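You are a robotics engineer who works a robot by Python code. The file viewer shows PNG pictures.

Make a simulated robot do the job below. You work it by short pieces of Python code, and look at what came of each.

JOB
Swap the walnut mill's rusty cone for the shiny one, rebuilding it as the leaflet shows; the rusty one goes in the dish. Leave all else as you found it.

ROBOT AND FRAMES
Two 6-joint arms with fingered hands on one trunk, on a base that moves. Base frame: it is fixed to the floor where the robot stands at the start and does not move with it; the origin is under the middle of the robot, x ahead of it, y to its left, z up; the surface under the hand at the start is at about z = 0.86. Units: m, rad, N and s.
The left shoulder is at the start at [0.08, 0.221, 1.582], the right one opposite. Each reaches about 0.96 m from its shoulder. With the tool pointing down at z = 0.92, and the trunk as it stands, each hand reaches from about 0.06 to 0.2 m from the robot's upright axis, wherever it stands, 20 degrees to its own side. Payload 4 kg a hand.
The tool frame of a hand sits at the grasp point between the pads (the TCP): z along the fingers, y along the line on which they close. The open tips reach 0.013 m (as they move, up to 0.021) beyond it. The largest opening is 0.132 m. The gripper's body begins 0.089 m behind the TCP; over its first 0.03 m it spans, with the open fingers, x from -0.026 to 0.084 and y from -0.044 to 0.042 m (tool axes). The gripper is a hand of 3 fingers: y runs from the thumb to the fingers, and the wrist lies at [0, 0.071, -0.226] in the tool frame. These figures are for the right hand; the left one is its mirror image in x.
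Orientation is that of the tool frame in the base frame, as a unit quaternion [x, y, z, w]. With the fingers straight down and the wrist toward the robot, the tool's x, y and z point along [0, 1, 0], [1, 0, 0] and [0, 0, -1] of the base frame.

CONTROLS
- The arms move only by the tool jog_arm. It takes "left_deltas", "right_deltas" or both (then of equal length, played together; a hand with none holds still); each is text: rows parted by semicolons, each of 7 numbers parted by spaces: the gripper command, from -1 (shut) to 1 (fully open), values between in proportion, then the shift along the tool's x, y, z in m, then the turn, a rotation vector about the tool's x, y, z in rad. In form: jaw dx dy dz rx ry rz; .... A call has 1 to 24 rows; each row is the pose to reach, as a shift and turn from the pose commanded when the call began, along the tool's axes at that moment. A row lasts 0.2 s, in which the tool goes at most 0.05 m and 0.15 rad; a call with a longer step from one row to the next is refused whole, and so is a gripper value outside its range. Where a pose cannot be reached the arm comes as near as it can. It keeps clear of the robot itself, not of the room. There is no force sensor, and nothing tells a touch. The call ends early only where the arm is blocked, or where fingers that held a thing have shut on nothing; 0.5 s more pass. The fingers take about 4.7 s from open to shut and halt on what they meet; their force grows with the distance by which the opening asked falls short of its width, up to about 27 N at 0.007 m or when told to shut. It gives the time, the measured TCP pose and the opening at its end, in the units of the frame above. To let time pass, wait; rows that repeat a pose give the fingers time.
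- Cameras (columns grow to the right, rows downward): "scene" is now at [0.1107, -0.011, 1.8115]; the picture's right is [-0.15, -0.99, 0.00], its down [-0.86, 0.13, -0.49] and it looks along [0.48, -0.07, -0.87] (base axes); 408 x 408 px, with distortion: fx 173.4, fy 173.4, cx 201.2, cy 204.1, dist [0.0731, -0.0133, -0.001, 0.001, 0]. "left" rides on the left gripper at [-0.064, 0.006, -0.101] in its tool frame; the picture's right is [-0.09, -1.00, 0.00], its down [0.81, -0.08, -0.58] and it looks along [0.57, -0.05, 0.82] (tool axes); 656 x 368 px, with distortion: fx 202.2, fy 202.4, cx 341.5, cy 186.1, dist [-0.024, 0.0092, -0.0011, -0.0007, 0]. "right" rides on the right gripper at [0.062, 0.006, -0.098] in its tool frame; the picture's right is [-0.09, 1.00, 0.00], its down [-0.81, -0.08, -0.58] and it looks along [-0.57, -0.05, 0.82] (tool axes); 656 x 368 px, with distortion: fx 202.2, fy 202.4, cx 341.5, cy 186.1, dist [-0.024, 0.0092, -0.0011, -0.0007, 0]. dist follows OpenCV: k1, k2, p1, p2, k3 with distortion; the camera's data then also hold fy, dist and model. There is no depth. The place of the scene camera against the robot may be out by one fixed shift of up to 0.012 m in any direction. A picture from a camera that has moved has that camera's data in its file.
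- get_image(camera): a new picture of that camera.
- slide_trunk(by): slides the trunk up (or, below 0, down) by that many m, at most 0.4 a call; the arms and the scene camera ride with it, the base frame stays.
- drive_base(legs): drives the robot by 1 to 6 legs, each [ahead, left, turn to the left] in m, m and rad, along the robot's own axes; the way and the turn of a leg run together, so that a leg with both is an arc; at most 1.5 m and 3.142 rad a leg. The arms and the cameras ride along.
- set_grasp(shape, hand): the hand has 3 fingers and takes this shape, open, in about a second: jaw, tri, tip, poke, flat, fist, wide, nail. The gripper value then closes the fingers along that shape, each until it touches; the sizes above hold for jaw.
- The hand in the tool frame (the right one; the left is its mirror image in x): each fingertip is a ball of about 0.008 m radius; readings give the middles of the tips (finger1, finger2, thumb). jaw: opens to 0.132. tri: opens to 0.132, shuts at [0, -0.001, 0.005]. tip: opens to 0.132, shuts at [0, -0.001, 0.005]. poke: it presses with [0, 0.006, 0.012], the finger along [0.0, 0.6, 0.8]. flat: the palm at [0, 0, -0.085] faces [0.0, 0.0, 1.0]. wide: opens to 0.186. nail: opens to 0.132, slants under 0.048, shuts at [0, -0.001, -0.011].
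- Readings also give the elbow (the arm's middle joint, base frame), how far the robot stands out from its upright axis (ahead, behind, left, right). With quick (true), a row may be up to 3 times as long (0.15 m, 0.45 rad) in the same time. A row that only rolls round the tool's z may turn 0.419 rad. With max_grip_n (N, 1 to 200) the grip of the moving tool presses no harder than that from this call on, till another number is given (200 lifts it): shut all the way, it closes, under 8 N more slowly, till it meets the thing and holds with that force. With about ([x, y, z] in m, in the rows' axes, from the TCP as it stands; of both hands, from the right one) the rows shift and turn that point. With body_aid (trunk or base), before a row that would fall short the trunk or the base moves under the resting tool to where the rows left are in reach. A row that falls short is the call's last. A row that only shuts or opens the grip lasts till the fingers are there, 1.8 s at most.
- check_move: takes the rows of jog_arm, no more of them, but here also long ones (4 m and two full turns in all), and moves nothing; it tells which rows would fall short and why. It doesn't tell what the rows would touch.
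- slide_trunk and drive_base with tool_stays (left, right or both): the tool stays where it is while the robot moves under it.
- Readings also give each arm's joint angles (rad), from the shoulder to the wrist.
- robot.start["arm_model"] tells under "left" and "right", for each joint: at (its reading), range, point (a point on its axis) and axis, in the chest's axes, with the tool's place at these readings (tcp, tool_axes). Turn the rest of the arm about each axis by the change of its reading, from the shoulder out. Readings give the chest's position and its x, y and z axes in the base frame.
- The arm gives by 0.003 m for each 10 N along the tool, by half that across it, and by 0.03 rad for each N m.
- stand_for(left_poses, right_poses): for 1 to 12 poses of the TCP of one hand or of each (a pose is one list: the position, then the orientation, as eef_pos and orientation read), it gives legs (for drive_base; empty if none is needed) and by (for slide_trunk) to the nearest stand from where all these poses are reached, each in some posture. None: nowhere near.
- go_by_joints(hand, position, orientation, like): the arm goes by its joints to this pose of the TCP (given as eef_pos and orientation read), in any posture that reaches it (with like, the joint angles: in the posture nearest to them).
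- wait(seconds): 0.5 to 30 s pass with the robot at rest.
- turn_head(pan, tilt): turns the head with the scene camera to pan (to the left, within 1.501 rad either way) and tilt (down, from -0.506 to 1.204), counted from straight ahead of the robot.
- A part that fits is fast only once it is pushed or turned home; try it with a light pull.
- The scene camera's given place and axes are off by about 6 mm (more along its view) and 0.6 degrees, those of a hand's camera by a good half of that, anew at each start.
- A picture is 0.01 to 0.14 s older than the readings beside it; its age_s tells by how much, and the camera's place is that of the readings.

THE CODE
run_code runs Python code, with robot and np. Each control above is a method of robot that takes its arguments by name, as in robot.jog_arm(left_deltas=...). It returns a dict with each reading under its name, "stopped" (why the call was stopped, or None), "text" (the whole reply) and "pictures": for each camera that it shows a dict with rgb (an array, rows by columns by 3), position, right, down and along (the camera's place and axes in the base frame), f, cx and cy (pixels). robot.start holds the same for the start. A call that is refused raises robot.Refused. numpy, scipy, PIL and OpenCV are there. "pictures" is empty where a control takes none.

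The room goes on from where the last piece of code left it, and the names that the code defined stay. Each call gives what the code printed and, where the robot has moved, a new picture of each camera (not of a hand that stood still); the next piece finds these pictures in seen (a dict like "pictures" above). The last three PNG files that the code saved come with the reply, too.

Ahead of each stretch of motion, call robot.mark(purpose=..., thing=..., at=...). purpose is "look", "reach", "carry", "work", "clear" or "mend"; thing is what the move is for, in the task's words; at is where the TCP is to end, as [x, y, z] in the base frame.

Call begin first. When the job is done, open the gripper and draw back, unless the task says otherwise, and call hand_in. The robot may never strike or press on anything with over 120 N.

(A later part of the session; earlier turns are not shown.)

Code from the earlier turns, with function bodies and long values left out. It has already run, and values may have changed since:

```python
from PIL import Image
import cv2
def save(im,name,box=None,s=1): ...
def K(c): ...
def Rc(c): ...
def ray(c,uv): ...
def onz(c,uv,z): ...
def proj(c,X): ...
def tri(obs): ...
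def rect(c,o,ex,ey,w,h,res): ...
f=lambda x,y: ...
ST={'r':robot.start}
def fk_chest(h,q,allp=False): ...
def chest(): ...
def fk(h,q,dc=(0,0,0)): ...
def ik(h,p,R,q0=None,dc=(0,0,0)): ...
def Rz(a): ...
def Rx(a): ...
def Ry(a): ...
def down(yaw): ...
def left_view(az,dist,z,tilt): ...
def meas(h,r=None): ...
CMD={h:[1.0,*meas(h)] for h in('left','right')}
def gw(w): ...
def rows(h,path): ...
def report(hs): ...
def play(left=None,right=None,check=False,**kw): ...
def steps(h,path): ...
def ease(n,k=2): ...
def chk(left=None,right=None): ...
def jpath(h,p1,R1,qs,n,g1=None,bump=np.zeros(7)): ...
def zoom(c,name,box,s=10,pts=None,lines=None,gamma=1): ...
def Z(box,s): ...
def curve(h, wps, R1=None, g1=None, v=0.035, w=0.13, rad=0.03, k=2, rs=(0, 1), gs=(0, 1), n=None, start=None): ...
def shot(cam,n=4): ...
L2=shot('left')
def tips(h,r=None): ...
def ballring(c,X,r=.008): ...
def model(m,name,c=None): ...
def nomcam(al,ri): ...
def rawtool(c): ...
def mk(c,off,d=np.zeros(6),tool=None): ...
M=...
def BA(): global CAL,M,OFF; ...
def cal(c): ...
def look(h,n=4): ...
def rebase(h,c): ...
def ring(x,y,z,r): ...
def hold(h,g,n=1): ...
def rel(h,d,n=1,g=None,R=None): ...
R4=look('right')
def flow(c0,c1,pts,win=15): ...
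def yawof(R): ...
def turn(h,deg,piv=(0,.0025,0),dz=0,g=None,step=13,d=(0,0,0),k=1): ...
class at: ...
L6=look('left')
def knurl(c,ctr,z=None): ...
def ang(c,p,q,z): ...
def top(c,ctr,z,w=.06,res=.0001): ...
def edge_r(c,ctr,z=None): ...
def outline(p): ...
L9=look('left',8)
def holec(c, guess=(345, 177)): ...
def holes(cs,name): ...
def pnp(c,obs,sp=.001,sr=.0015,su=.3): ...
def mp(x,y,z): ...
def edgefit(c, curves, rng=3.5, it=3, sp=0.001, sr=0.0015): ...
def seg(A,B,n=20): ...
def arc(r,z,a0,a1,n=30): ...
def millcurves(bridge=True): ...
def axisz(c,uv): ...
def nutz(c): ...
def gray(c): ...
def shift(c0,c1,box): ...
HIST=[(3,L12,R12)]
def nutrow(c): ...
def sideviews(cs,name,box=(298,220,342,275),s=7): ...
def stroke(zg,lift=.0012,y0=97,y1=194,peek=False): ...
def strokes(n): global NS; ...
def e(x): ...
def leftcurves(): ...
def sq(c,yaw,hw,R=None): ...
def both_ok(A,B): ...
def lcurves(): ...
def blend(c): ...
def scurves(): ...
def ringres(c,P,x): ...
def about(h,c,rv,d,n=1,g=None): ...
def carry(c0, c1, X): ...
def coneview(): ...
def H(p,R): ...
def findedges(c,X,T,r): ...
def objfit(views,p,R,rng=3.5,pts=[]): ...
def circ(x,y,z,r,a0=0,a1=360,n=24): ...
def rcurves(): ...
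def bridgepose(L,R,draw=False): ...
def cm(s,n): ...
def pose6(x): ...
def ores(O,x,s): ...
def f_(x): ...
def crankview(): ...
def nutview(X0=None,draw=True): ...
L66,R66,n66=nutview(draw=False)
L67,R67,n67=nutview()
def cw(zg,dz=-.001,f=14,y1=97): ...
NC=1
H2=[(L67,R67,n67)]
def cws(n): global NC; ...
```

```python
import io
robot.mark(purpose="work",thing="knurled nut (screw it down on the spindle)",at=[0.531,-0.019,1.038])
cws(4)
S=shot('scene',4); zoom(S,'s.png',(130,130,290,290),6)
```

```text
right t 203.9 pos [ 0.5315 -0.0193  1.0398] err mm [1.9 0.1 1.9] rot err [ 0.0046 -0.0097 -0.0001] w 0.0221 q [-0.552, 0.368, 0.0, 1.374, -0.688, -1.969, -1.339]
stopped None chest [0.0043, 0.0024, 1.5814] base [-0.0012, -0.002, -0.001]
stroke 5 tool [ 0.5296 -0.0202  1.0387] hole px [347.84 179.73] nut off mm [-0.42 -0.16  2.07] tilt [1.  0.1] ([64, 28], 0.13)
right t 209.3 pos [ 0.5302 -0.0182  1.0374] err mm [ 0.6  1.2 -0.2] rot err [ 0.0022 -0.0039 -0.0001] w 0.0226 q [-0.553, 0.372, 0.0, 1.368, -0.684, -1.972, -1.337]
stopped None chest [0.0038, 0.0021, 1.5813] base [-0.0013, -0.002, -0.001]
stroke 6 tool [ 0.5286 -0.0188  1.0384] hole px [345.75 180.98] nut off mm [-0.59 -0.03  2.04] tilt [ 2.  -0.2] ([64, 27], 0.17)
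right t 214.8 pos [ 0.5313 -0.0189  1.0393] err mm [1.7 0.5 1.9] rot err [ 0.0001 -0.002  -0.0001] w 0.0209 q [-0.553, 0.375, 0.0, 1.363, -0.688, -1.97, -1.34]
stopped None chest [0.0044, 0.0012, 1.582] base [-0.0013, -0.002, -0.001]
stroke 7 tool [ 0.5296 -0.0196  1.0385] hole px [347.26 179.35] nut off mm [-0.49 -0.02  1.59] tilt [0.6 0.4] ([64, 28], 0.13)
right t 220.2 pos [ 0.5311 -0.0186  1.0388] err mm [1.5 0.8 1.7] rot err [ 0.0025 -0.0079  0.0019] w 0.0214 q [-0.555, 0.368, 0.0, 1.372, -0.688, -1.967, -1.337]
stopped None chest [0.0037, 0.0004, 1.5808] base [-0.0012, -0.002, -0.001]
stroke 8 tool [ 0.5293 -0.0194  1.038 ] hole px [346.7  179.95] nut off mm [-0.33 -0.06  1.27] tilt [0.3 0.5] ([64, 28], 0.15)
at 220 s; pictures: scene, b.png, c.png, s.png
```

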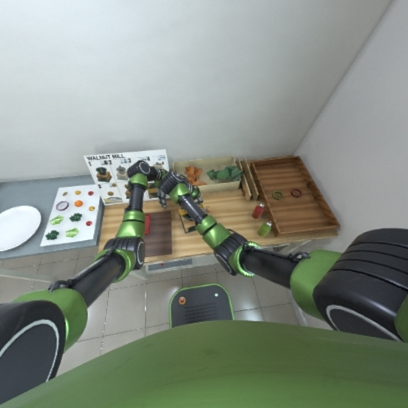

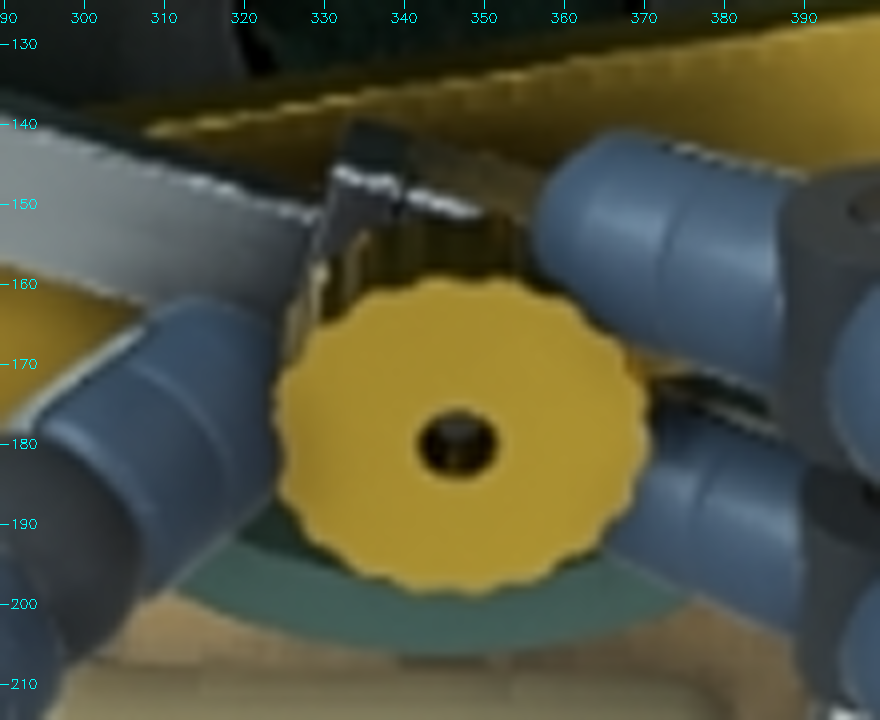

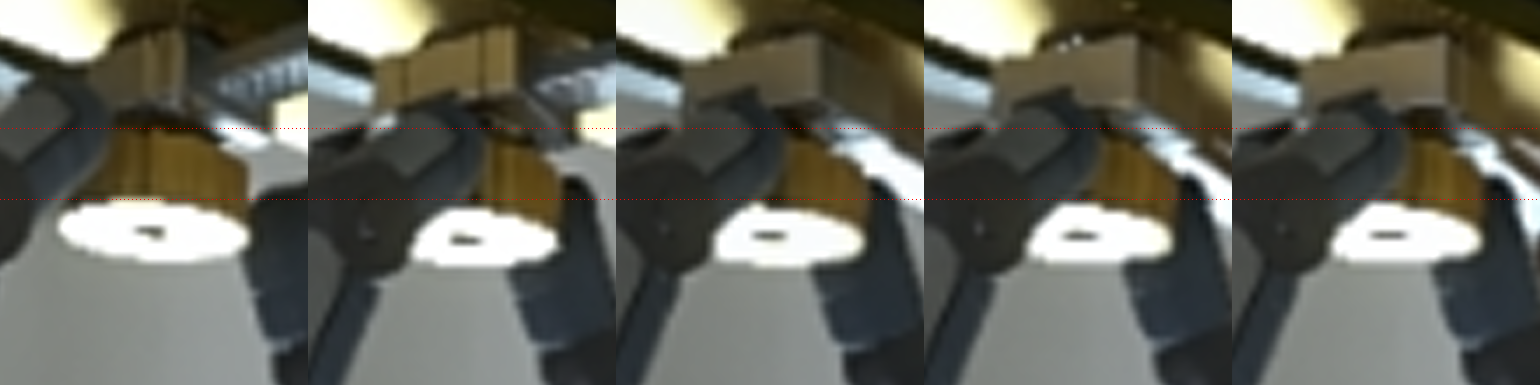

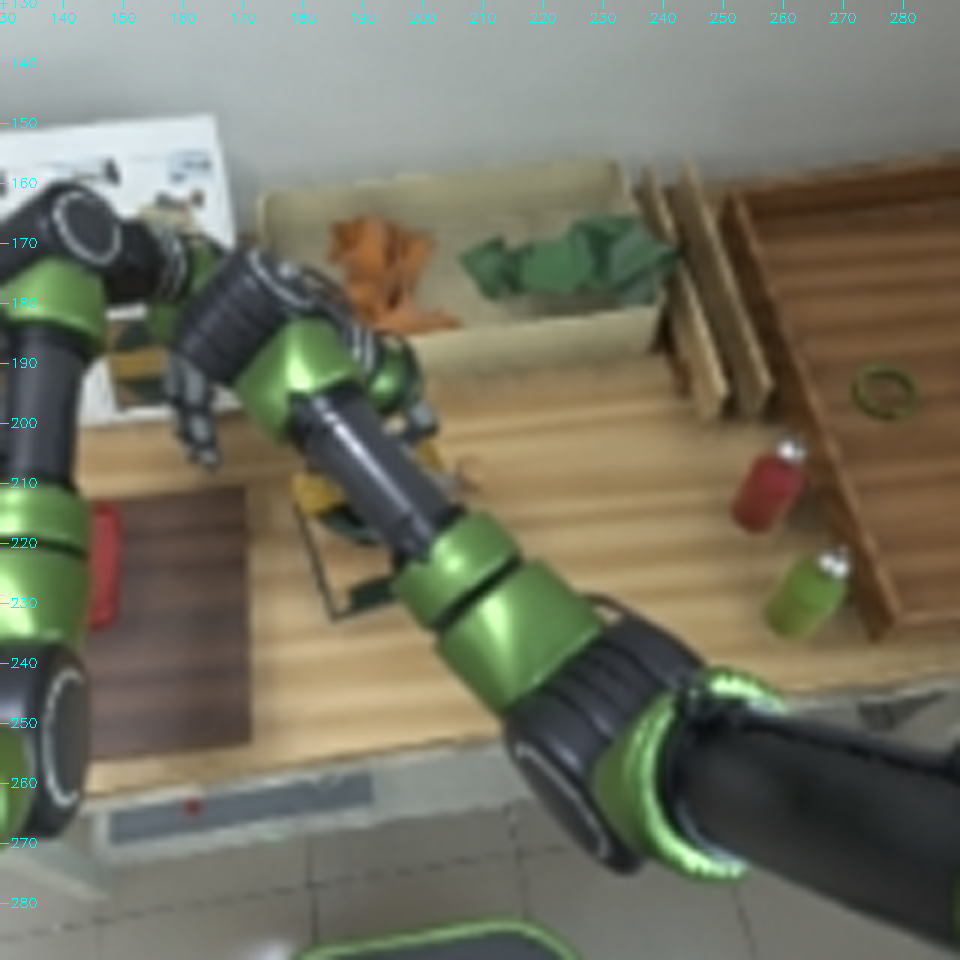

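```python
L,R,_=H2[-1]
def knobring(a,z=1.036): 
    c=np.array([M['x'],M['y'],0]) if 'x' in M else mp(0,0,0)
    c=mp(0,0,0); return ring(c[0]+.085*np.cos(np.radians(a)),c[1]+.085*np.sin(np.radians(a)),z,.012)
def armline(a,z=1.012):
    c=mp(0,0,0); u=np.array([np.cos(np.radians(a)),np.sin(np.radians(a)),0]); v=np.array([-u[1],u[0],0]); c=np.array([c[0],c[1],z])
    return np.array([c+u*s+v*.0065 for s in np.linspace(.012,.09,10)]+[c+u*s-v*.0065 for s in np.linspace(.09,.012,10)])
zoom(R,'a.png',(150,60,500,300),4,lines=[knobring(-79),armline(-79)])
zoom(L,'b.png',(200,130,500,330),4,gamma=.8,lines=[knobring(-79),armline(-79)])
ims=[np.asarray(h[1]['rgb'])[60:300,150:500] for h in H2[-4:]]
Image.fromarray(np.vstack([np.hstack(ims[:2]),np.hstack(ims[2:])])).resize((1400,960)).save('c.png')
```

```text
at 220 s; pictures: a.png, b.png, c.png
```

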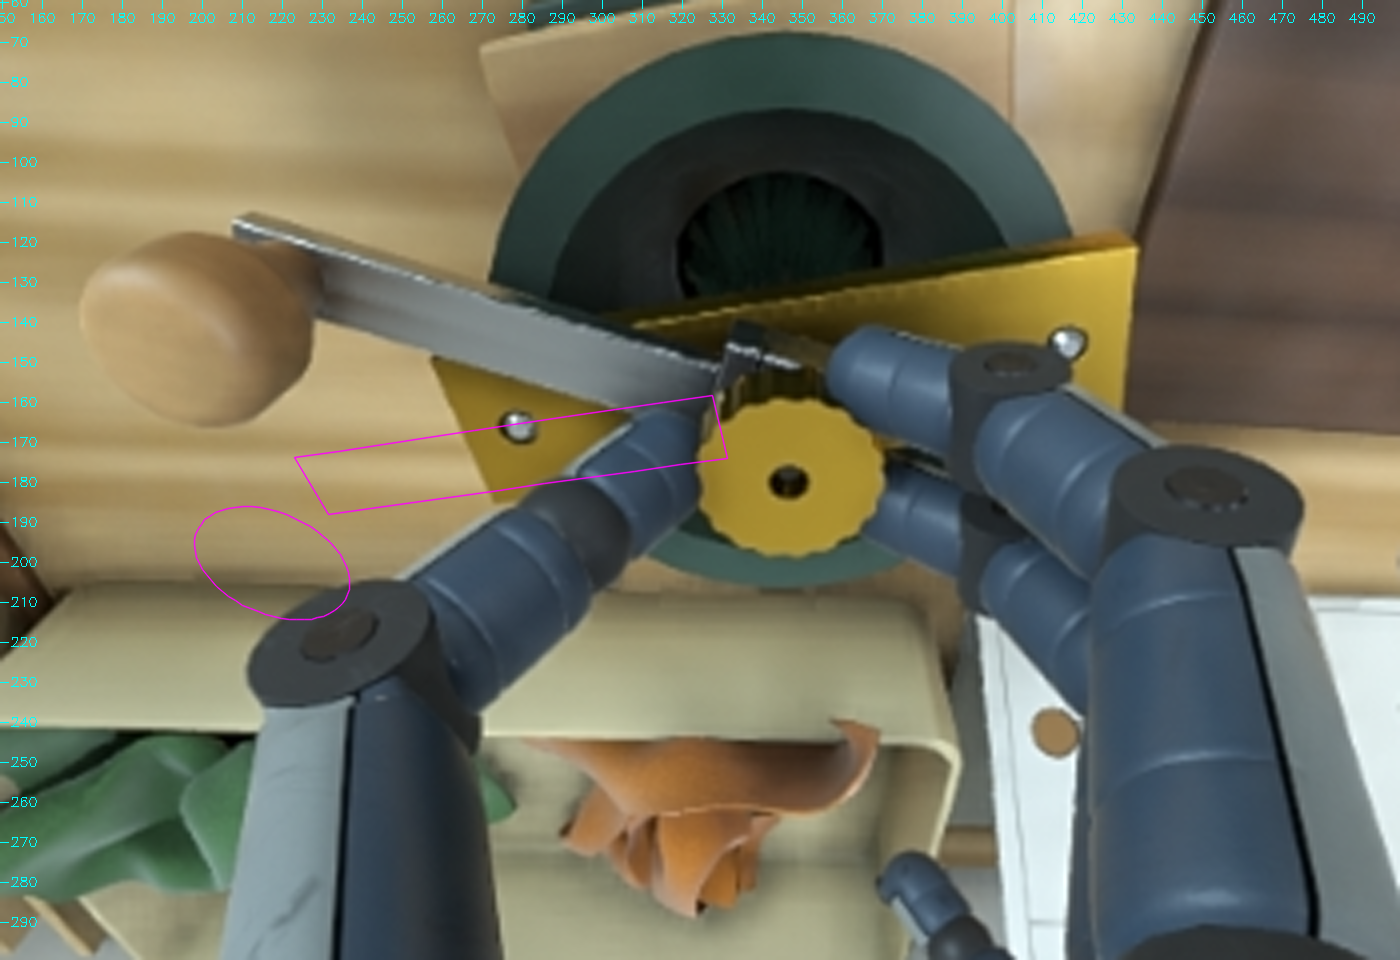

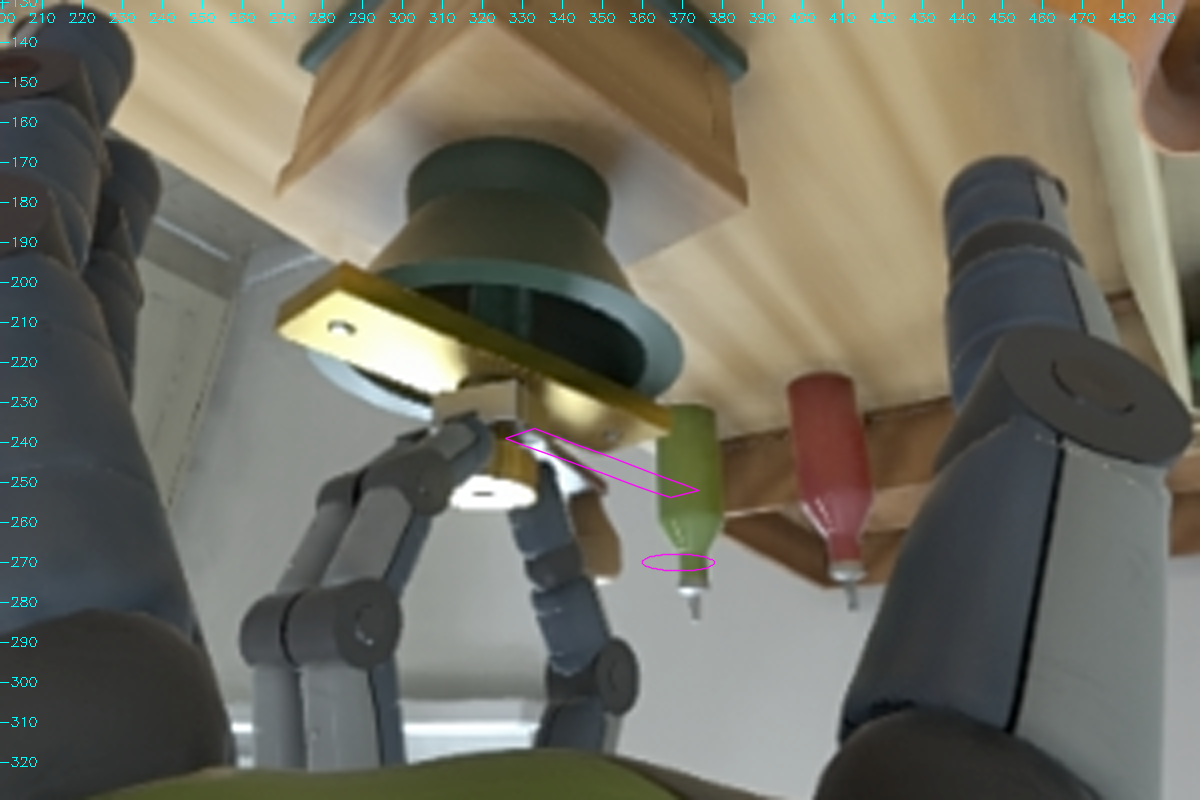

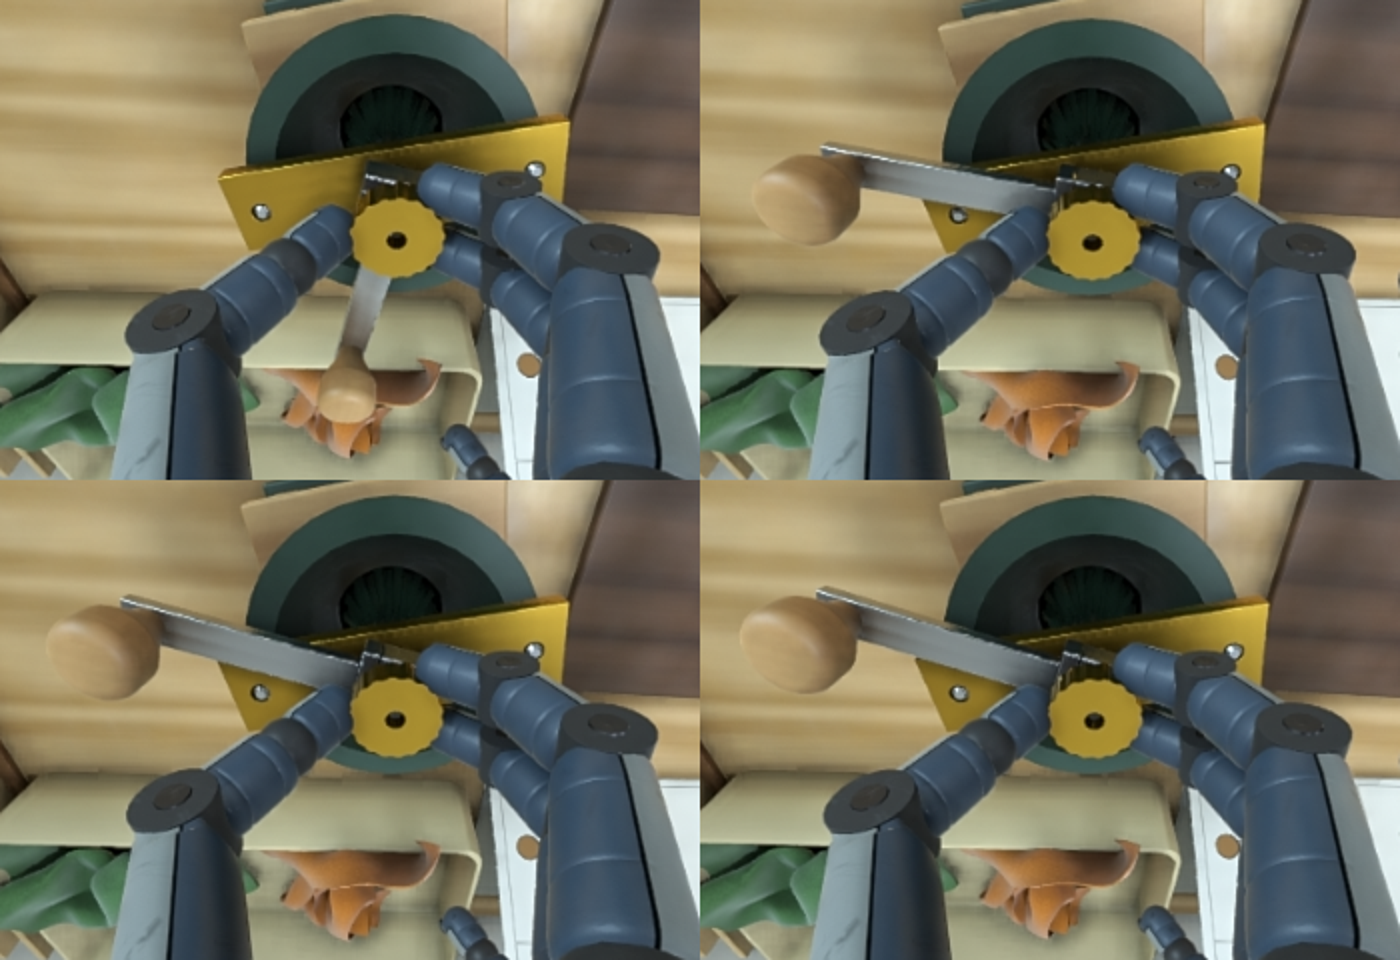

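```python
def crankang(R):
    # direction of the crank from the wooden knob's colour in the right camera
    im=cv2.GaussianBlur(np.asarray(R['rgb']).astype(np.float32),(0,0),1); c=mp(0,0,0); best=[]
    for a in range(-180,180):
        u=np.array([np.cos(np.radians(a)),np.sin(np.radians(a)),0])
        uv=proj(R,np.array([[c[0],c[1],1.012]+u*s+np.array([-u[1],u[0],0])*t for s in np.linspace(.03,.07,9) for t in(-.005,0,.005)])).astype(int)
        px=im[np.clip(uv[:,1],0,367),np.clip(uv[:,0],0,655)]
        best.append((np.mean((px.max(1)-px.min(1)<22)&(px.mean(1)>75)),a))
    b=np.array(best); m=b[:,0].max(); return round(float(np.median(b[b[:,0]>=m-.04,1]))),round(m,2)
print([crankang(h[1]) for h in H2[-4:]])
for i in range(3):
    cw(1.0386,dz=-.0003); NC+=1; print('stroke',NC,end=' '); H2.append(nutview()); print('crank',crankang(H2[-1][1]),'ribs',knurl(H2[-1][1],holec(H2[-1][1])))
    if ST['r']['stopped'] or abs(crankang(H2[-1][1])[0]+107)>30: break
ims=[np.asarray(h[1]['rgb'])[60:300,150:500] for h in H2[-4:]]
Image.fromarray(np.vstack([np.hstack(ims[:2]),np.hstack(ims[2:])])).resize((1400,960)).save('d.png')
sideviews([L6]+[h[0] for h in H2[-4:]],'c.png')
```

```text
[(-12, np.float64(0.81)), (-100, np.float64(1.0)), (-104, np.float64(1.0)), (-106, np.float64(1.0))]
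right t 225.7 pos [ 0.5312 -0.0173  1.0394] err mm [1.6 2.1 1.1] rot err [ 0.0004 -0.006   0.0019] w 0.0238 q [-0.555, 0.37, 0.0, 1.37, -0.689, -1.969, -1.339]
stopped None chest [0.0037, 0.0015, 1.5819] base [-0.0013, -0.002, -0.001]
stroke 9 tool [ 0.529  -0.0191  1.0386] hole px [346.09 179.5 ] nut off mm [-0.45 -0.03  1.07] tilt [0.5 1.1] ([64, 29], 0.18)
crank (-106, np.float64(1.0)) ribs (15703, 13.7)
right t 231.3 pos [ 0.5319 -0.0181  1.0385] err mm [2.3 1.3 0.2] rot err [ 0.0001 -0.002   0.0039] w 0.0213 q [-0.555, 0.375, 0.0, 1.363, -0.691, -1.97, -1.342]
stopped None chest [0.0048, 0.0016, 1.5813] base [-0.0013, -0.002, -0.001]
stroke 10 tool [ 0.5302 -0.0197  1.0385] hole px [347.09 177.85] nut off mm [-0.43 -0.17  0.79] tilt [0.8 0.5] ([64, 28], 0.19)
crank (-108, np.float64(1.0)) ribs (18486, 17.9)
right t 236.7 pos [ 0.5318 -0.0188  1.0385] err mm [2.2 0.6 0.2] rot err [ 0.0026 -0.0099 -0.0001] w 0.0221 q [-0.555, 0.368, 0.0, 1.374, -0.689, -1.967, -1.337]
stopped None chest [0.0045, 0.0021, 1.5821] base [-0.0012, -0.002, -0.001]
stroke 11 tool [ 0.5299 -0.019   1.0385] hole px [346.16 178.09] nut off mm [-0.34 -0.07  0.56] tilt [0.9 0.6] ([64, 26], 0.12)
crank (-108, np.float64(1.0)) ribs (15632, 1.6)
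at 237 s; pictures: scene, b.png, d.png, c.png
```

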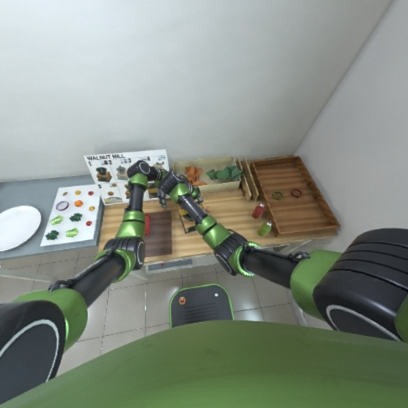

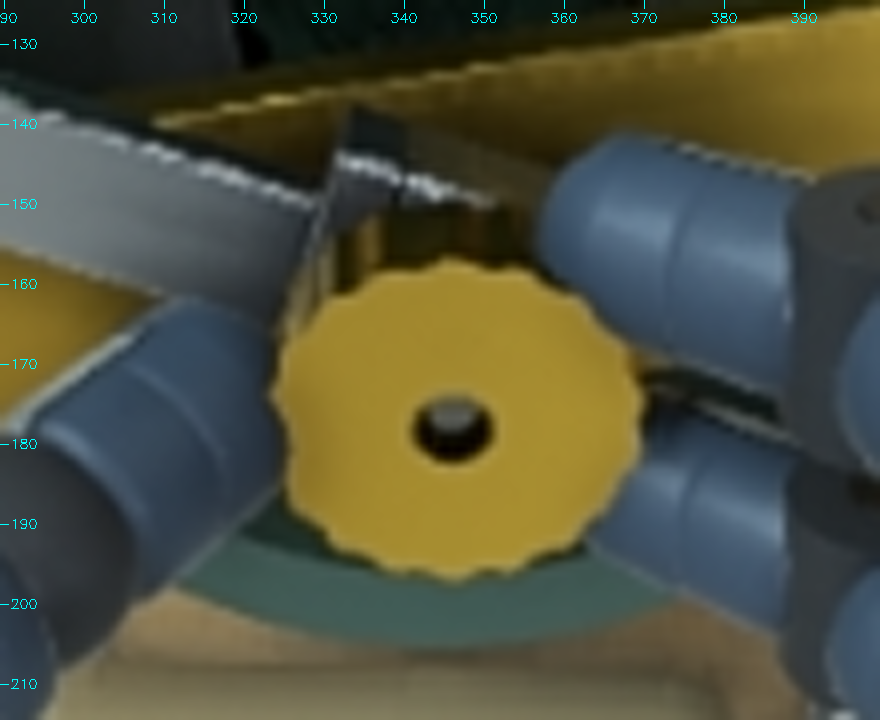

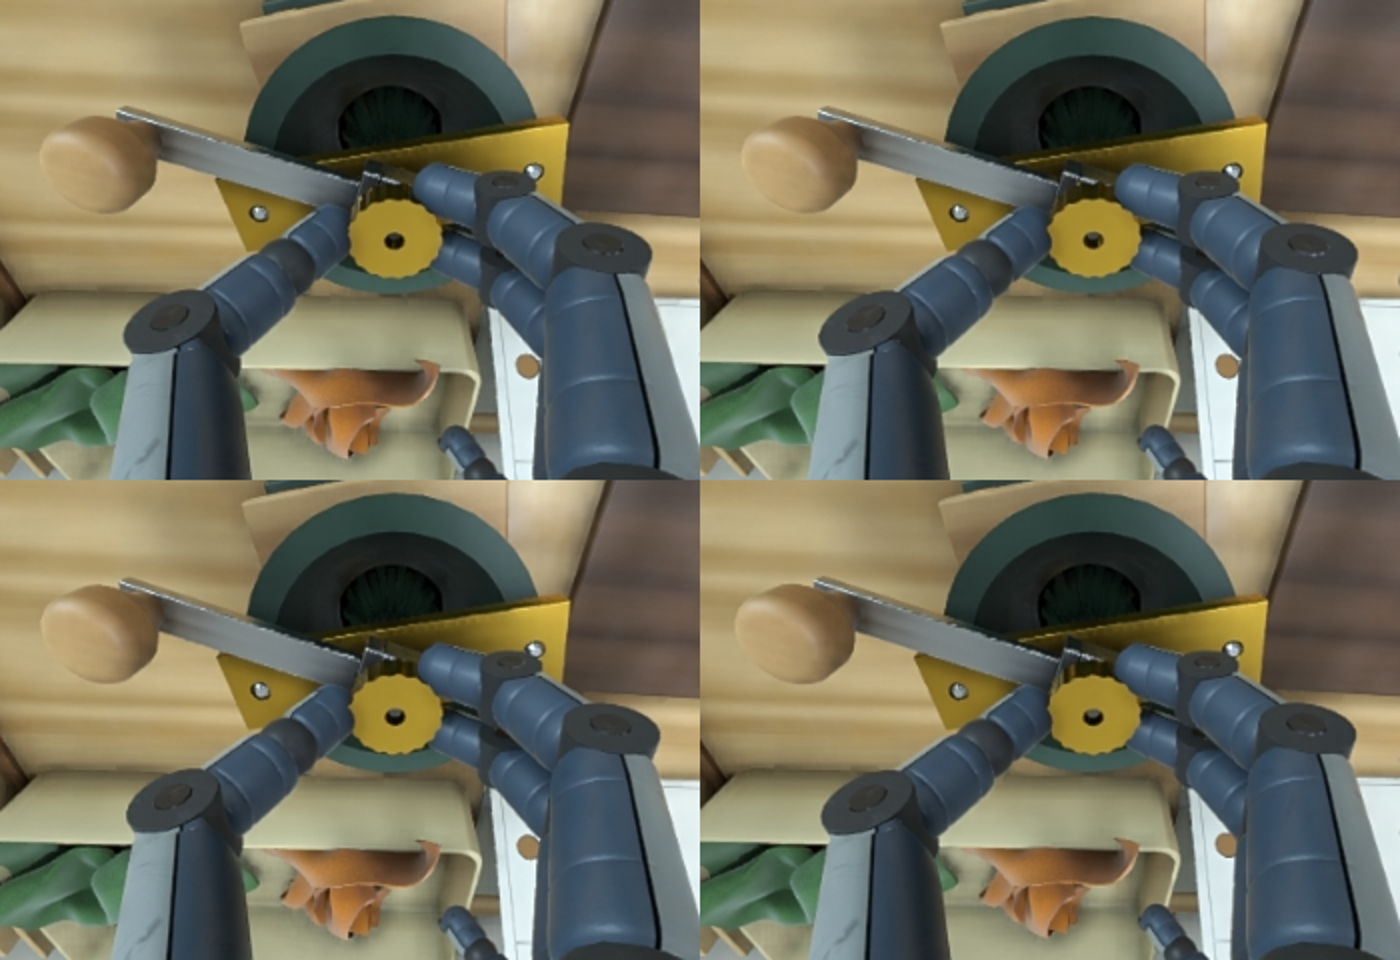

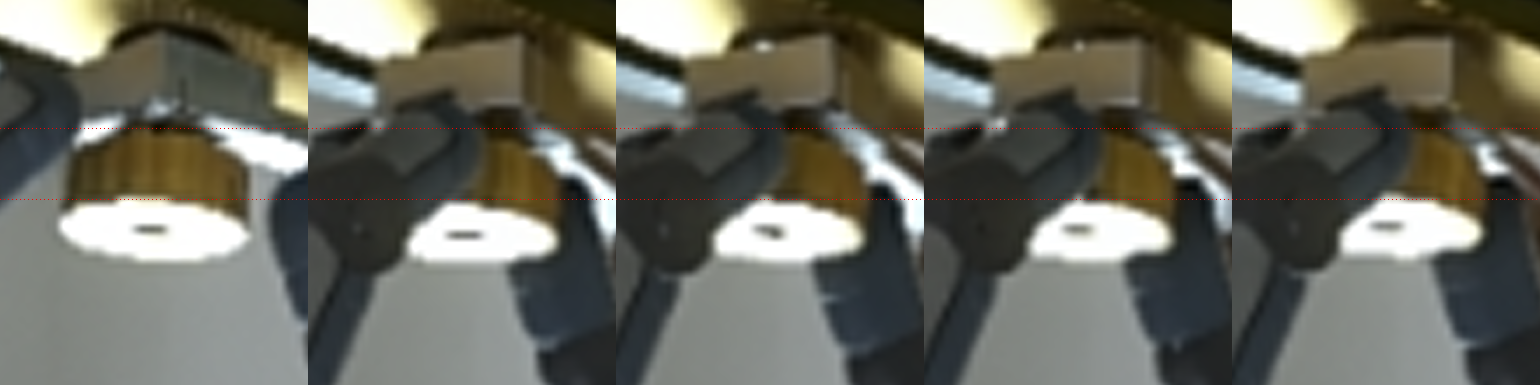

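```python
for i in range(2):
    cw(1.0386,dz=-.0003,f=16); NC+=1; print('stroke',NC,end=' '); H2.append(nutview()); print('crank',crankang(H2[-1][1]),'ribs',knurl(H2[-1][1],holec(H2[-1][1])))
    if ST['r']['stopped'] or abs(crankang(H2[-1][1])[0]+108)>8 or H2[-2][2][2]-H2[-1][2][2]<.00015: break
ims=[np.asarray(h[1]['rgb'])[60:300,150:500] for h in H2[-4:]]
Image.fromarray(np.vstack([np.hstack(ims[:2]),np.hstack(ims[2:])])).resize((1400,960)).save('d.png')
sideviews([L2]+[h[0] for h in H2[-4:]],'c.png')
```

```text
right t 242.1 pos [ 0.5288 -0.0196  1.0394] err mm [-0.8 -0.2  1.1] rot err [-0.0039 -0.0022  0.0139] w 0.0201 q [-0.555, 0.368, 0.0, 1.372, -0.693, -1.965, -1.353]
stopped None chest [0.0021, 0.0002, 1.5818] base [-0.0012, -0.0019, -0.001]
stroke 12 tool [ 0.5223 -0.0212  1.0367] hole px [344.62 169.05] nut off mm [-13.93  -3.57  -2.16] tilt [  3. -12.] ([19, 20], 0.2)
crank (-108, np.float64(1.0)) ribs (7262, 7.8)
right t 247.5 pos [ 0.5292 -0.0158  1.0414] err mm [-0.4  3.6  3.1] rot err [ 0.0042 -0.0037  0.0139] w 0.0185 q [-0.557, 0.372, 0.0, 1.37, -0.686, -1.969, -1.347]
stopped None chest [0.0028, 0.0021, 1.5811] base [-0.0013, -0.0018, -0.001]
stroke 13 tool [ 0.5274 -0.0164  1.0408] hole px [343.74 171.11] nut off mm [-7.82  0.77  2.52] tilt [ 0.7 -3.1] ([8, 19], 0.23)
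crank (-99, np.float64(0.85)) ribs (1743, 16.0)
at 248 s; pictures: scene, right, b.png, d.png, c.png
```

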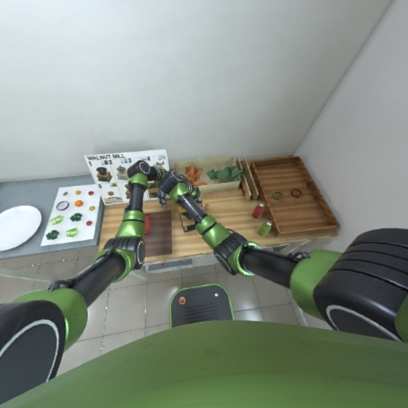

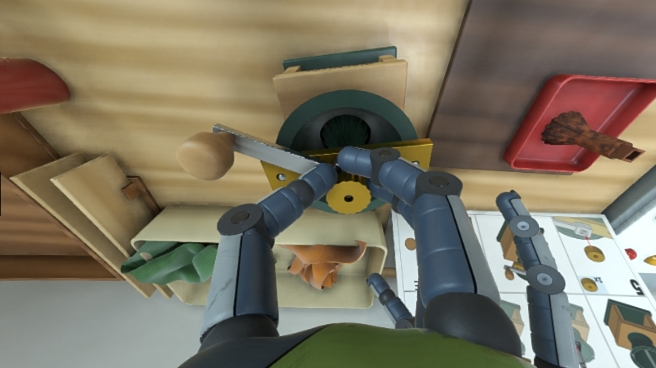

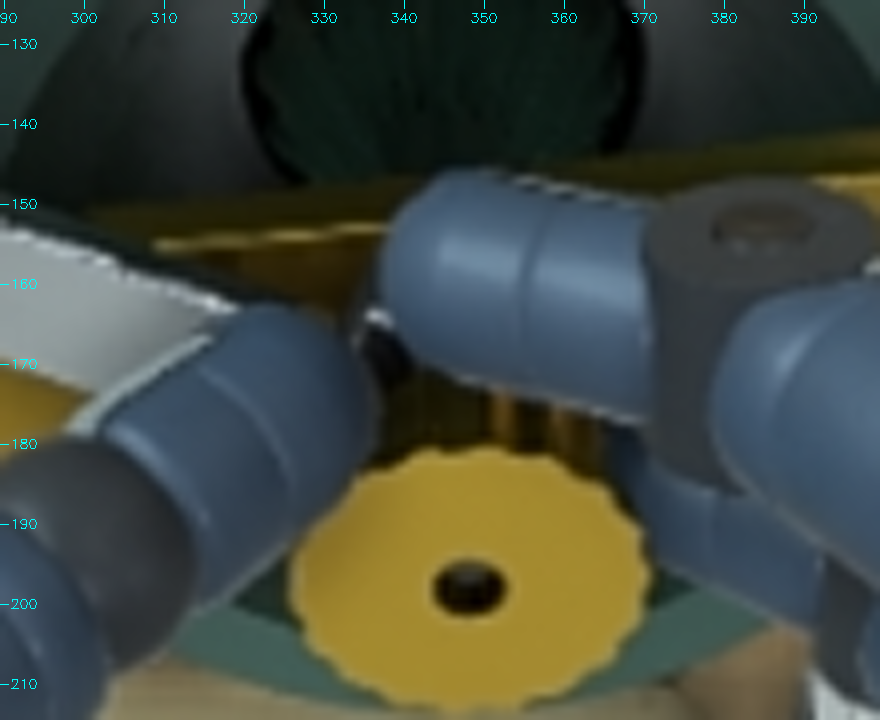

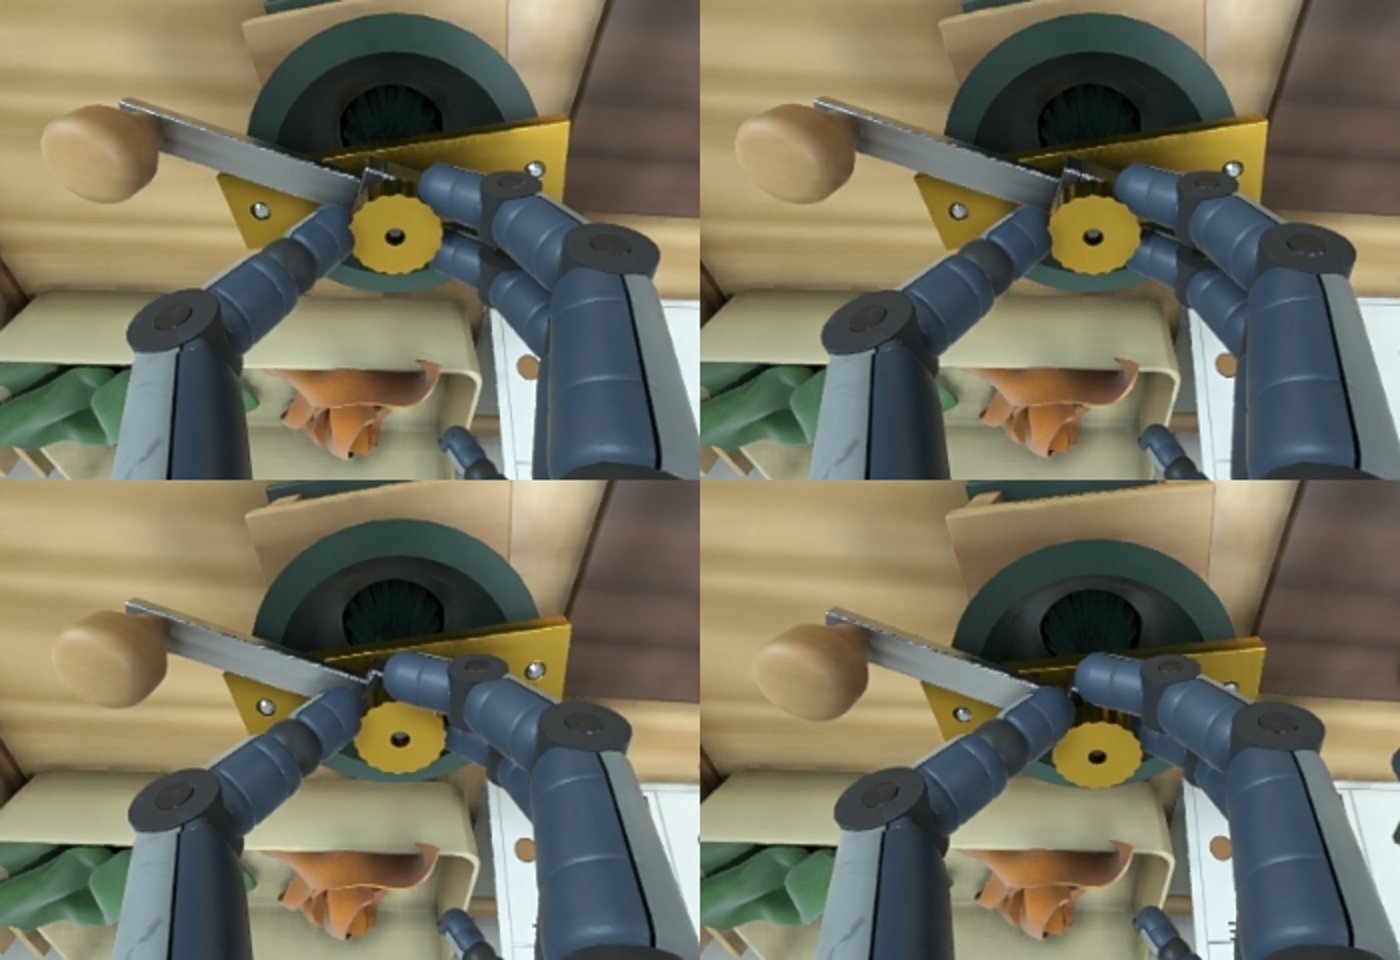

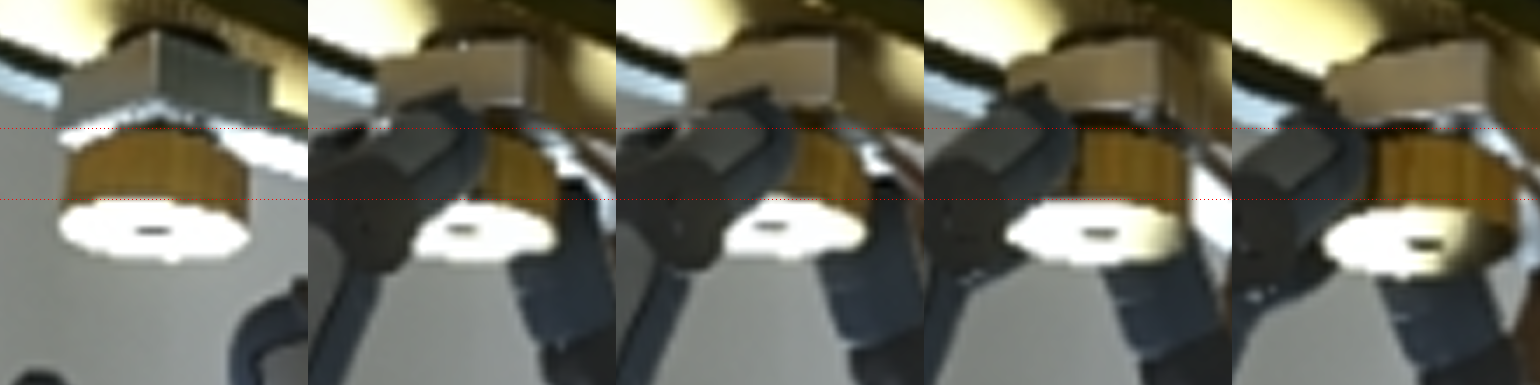

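```python
La=look('left',6); Ra=look('right',6)
Lb=H2[-3][0]
print(La['tool'][0],Lb['raw'][0],Ra['tool'][0]); print(ST['r']['right_fingertips'])
box=(180,20,480,300)
ims=[np.asarray(c['rgb'])[box[1]:box[3],box[0]:box[2]][::-1,::-1] for c in (Lb,H2[-2][0],La)]
Image.fromarray(np.hstack(ims)).resize((1800,560),Image.BICUBIC).save('a.png')
g=lambda c:cv2.cvtColor(np.asarray(c['rgb']),cv2.COLOR_RGB2GRAY)
ov=np.dstack([g(La),g(Lb),g(Lb)])[0:300,150:510][::-1,::-1]
Image.fromarray(ov).resize((1440,1200),Image.BICUBIC).save('b.png')
```

```text
[0.6211 0.0759 1.0285] [0.6231 0.0762 1.0282] [ 0.5289 -0.0163  1.0406]
[[0.0123, 0.0054, 0.0014], [-0.0122, 0.0218, 0.0054], [-0.0004, -0.0126, 0.0013]]
at 248 s; pictures: a.png, b.png
```

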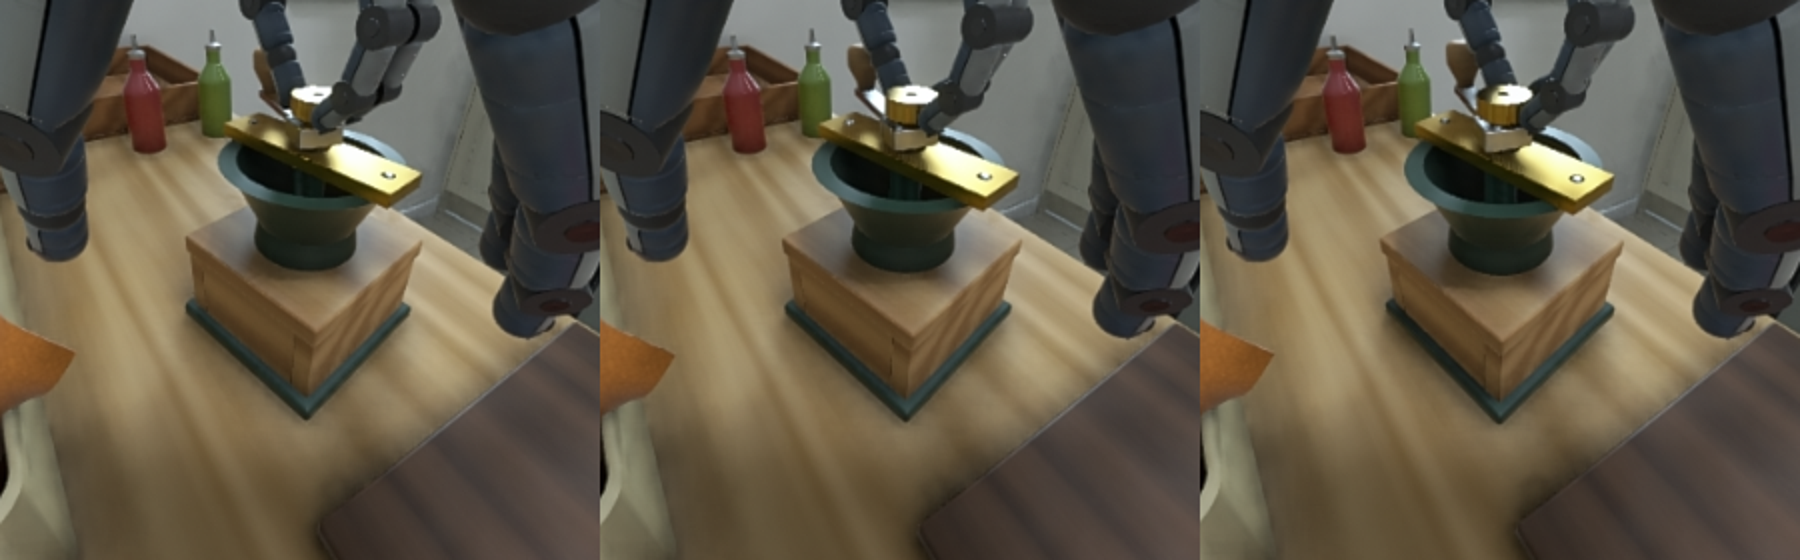

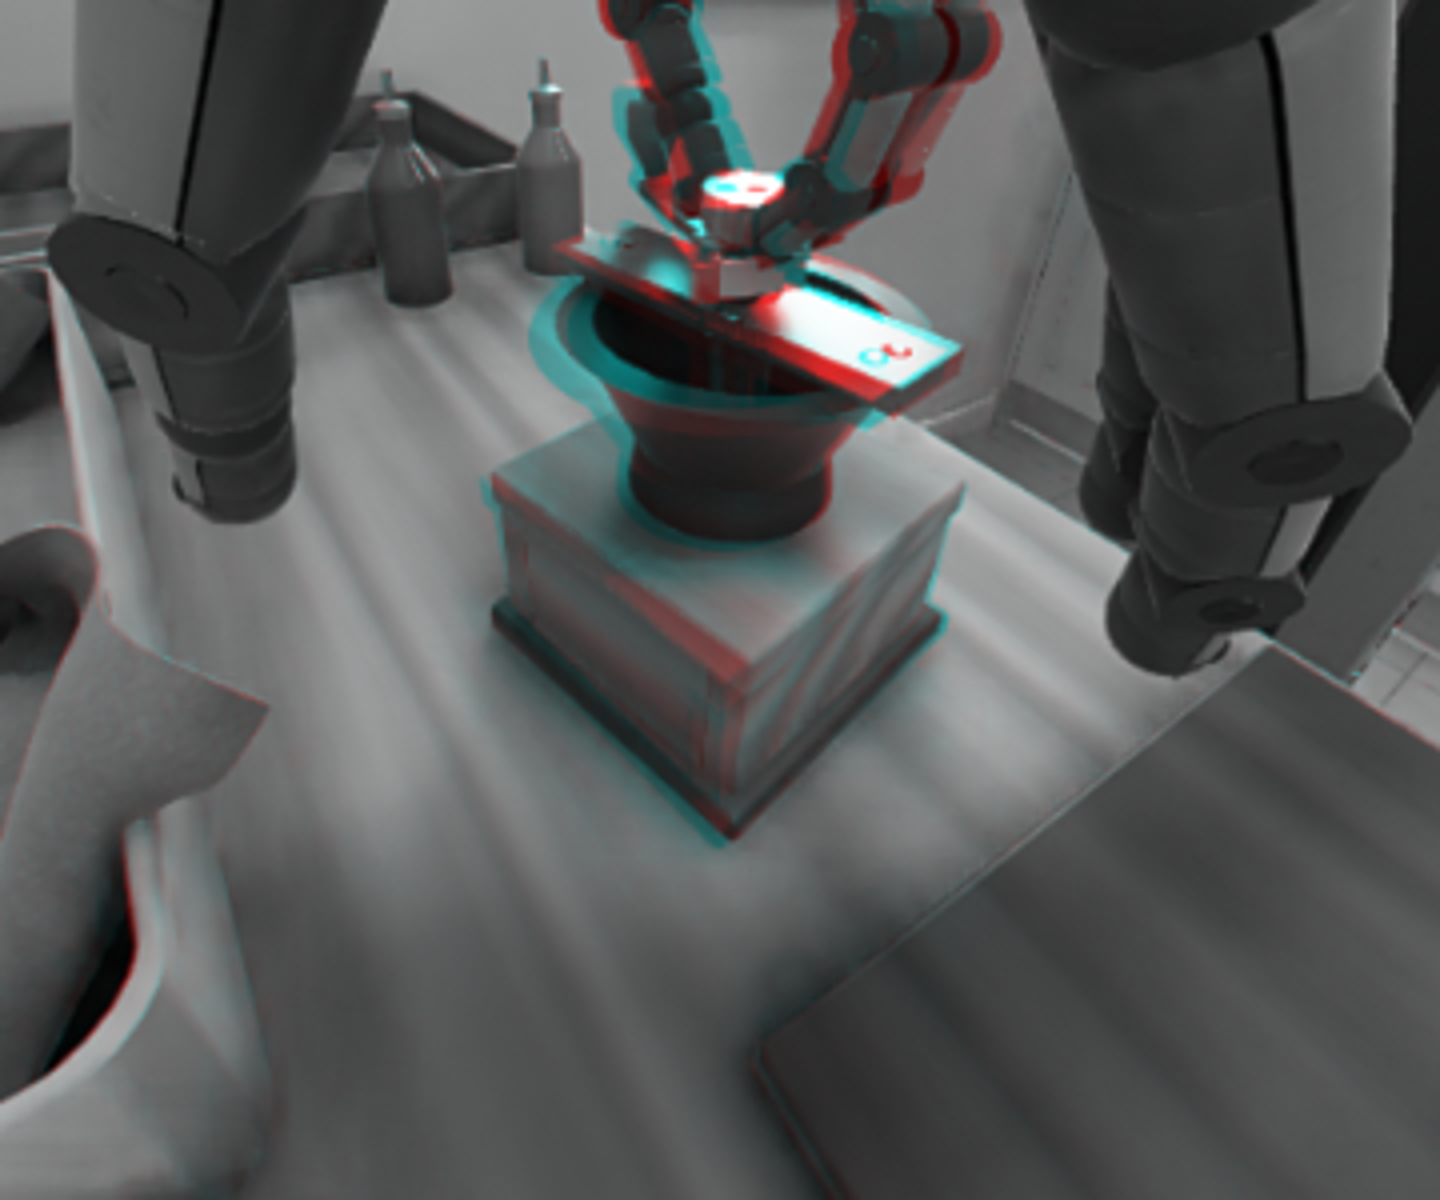

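```python
robot.mark(purpose="mend",thing="walnut mill (let it settle back on its base)",at=[0.531,-0.019,1.039])
B=[]
for w in (.012,.016,.020,.024,.029,.034,.040): B+=hold('right',gw(w))
print(gw(.012),gw(.0185))
B=B[2:]
play(right=B,max_grip_n=16)
La=look('left',6); Ra=look('right',6)
print(ST['r']['right_fingertips'])
ov=np.dstack([g(La),g(Lb),g(Lb)])[0:300,150:510][::-1,::-1]
Image.fromarray(ov).resize((1440,1200),Image.BICUBIC).save('b.png')
zoom(Ra,'a.png',(150,40,500,280),4,lines=[knobring(-79),armline(-79)])
sideviews([L2,L6,Lb,La],'c.png')
```

```text
-0.8181818181818181 -0.7196969696969697
right t 249.7 pos [ 0.5319 -0.0176  1.0402] err mm [2.3 1.8 1.9] rot err [ 0.0021 -0.0019  0.0059] w 0.0395 q [-0.555, 0.374, 0.0, 1.367, -0.688, -1.969, -1.344]
stopped None chest [0.0035, 0.0004, 1.581] base [-0.0012, -0.0019, -0.001]
[[0.0114, 0.0301, 0.005], [-0.0117, 0.0278, 0.0054], [-0.0002, -0.0284, 0.0036]]
at 250 s; pictures: scene, right, b.png, a.png, c.png
```

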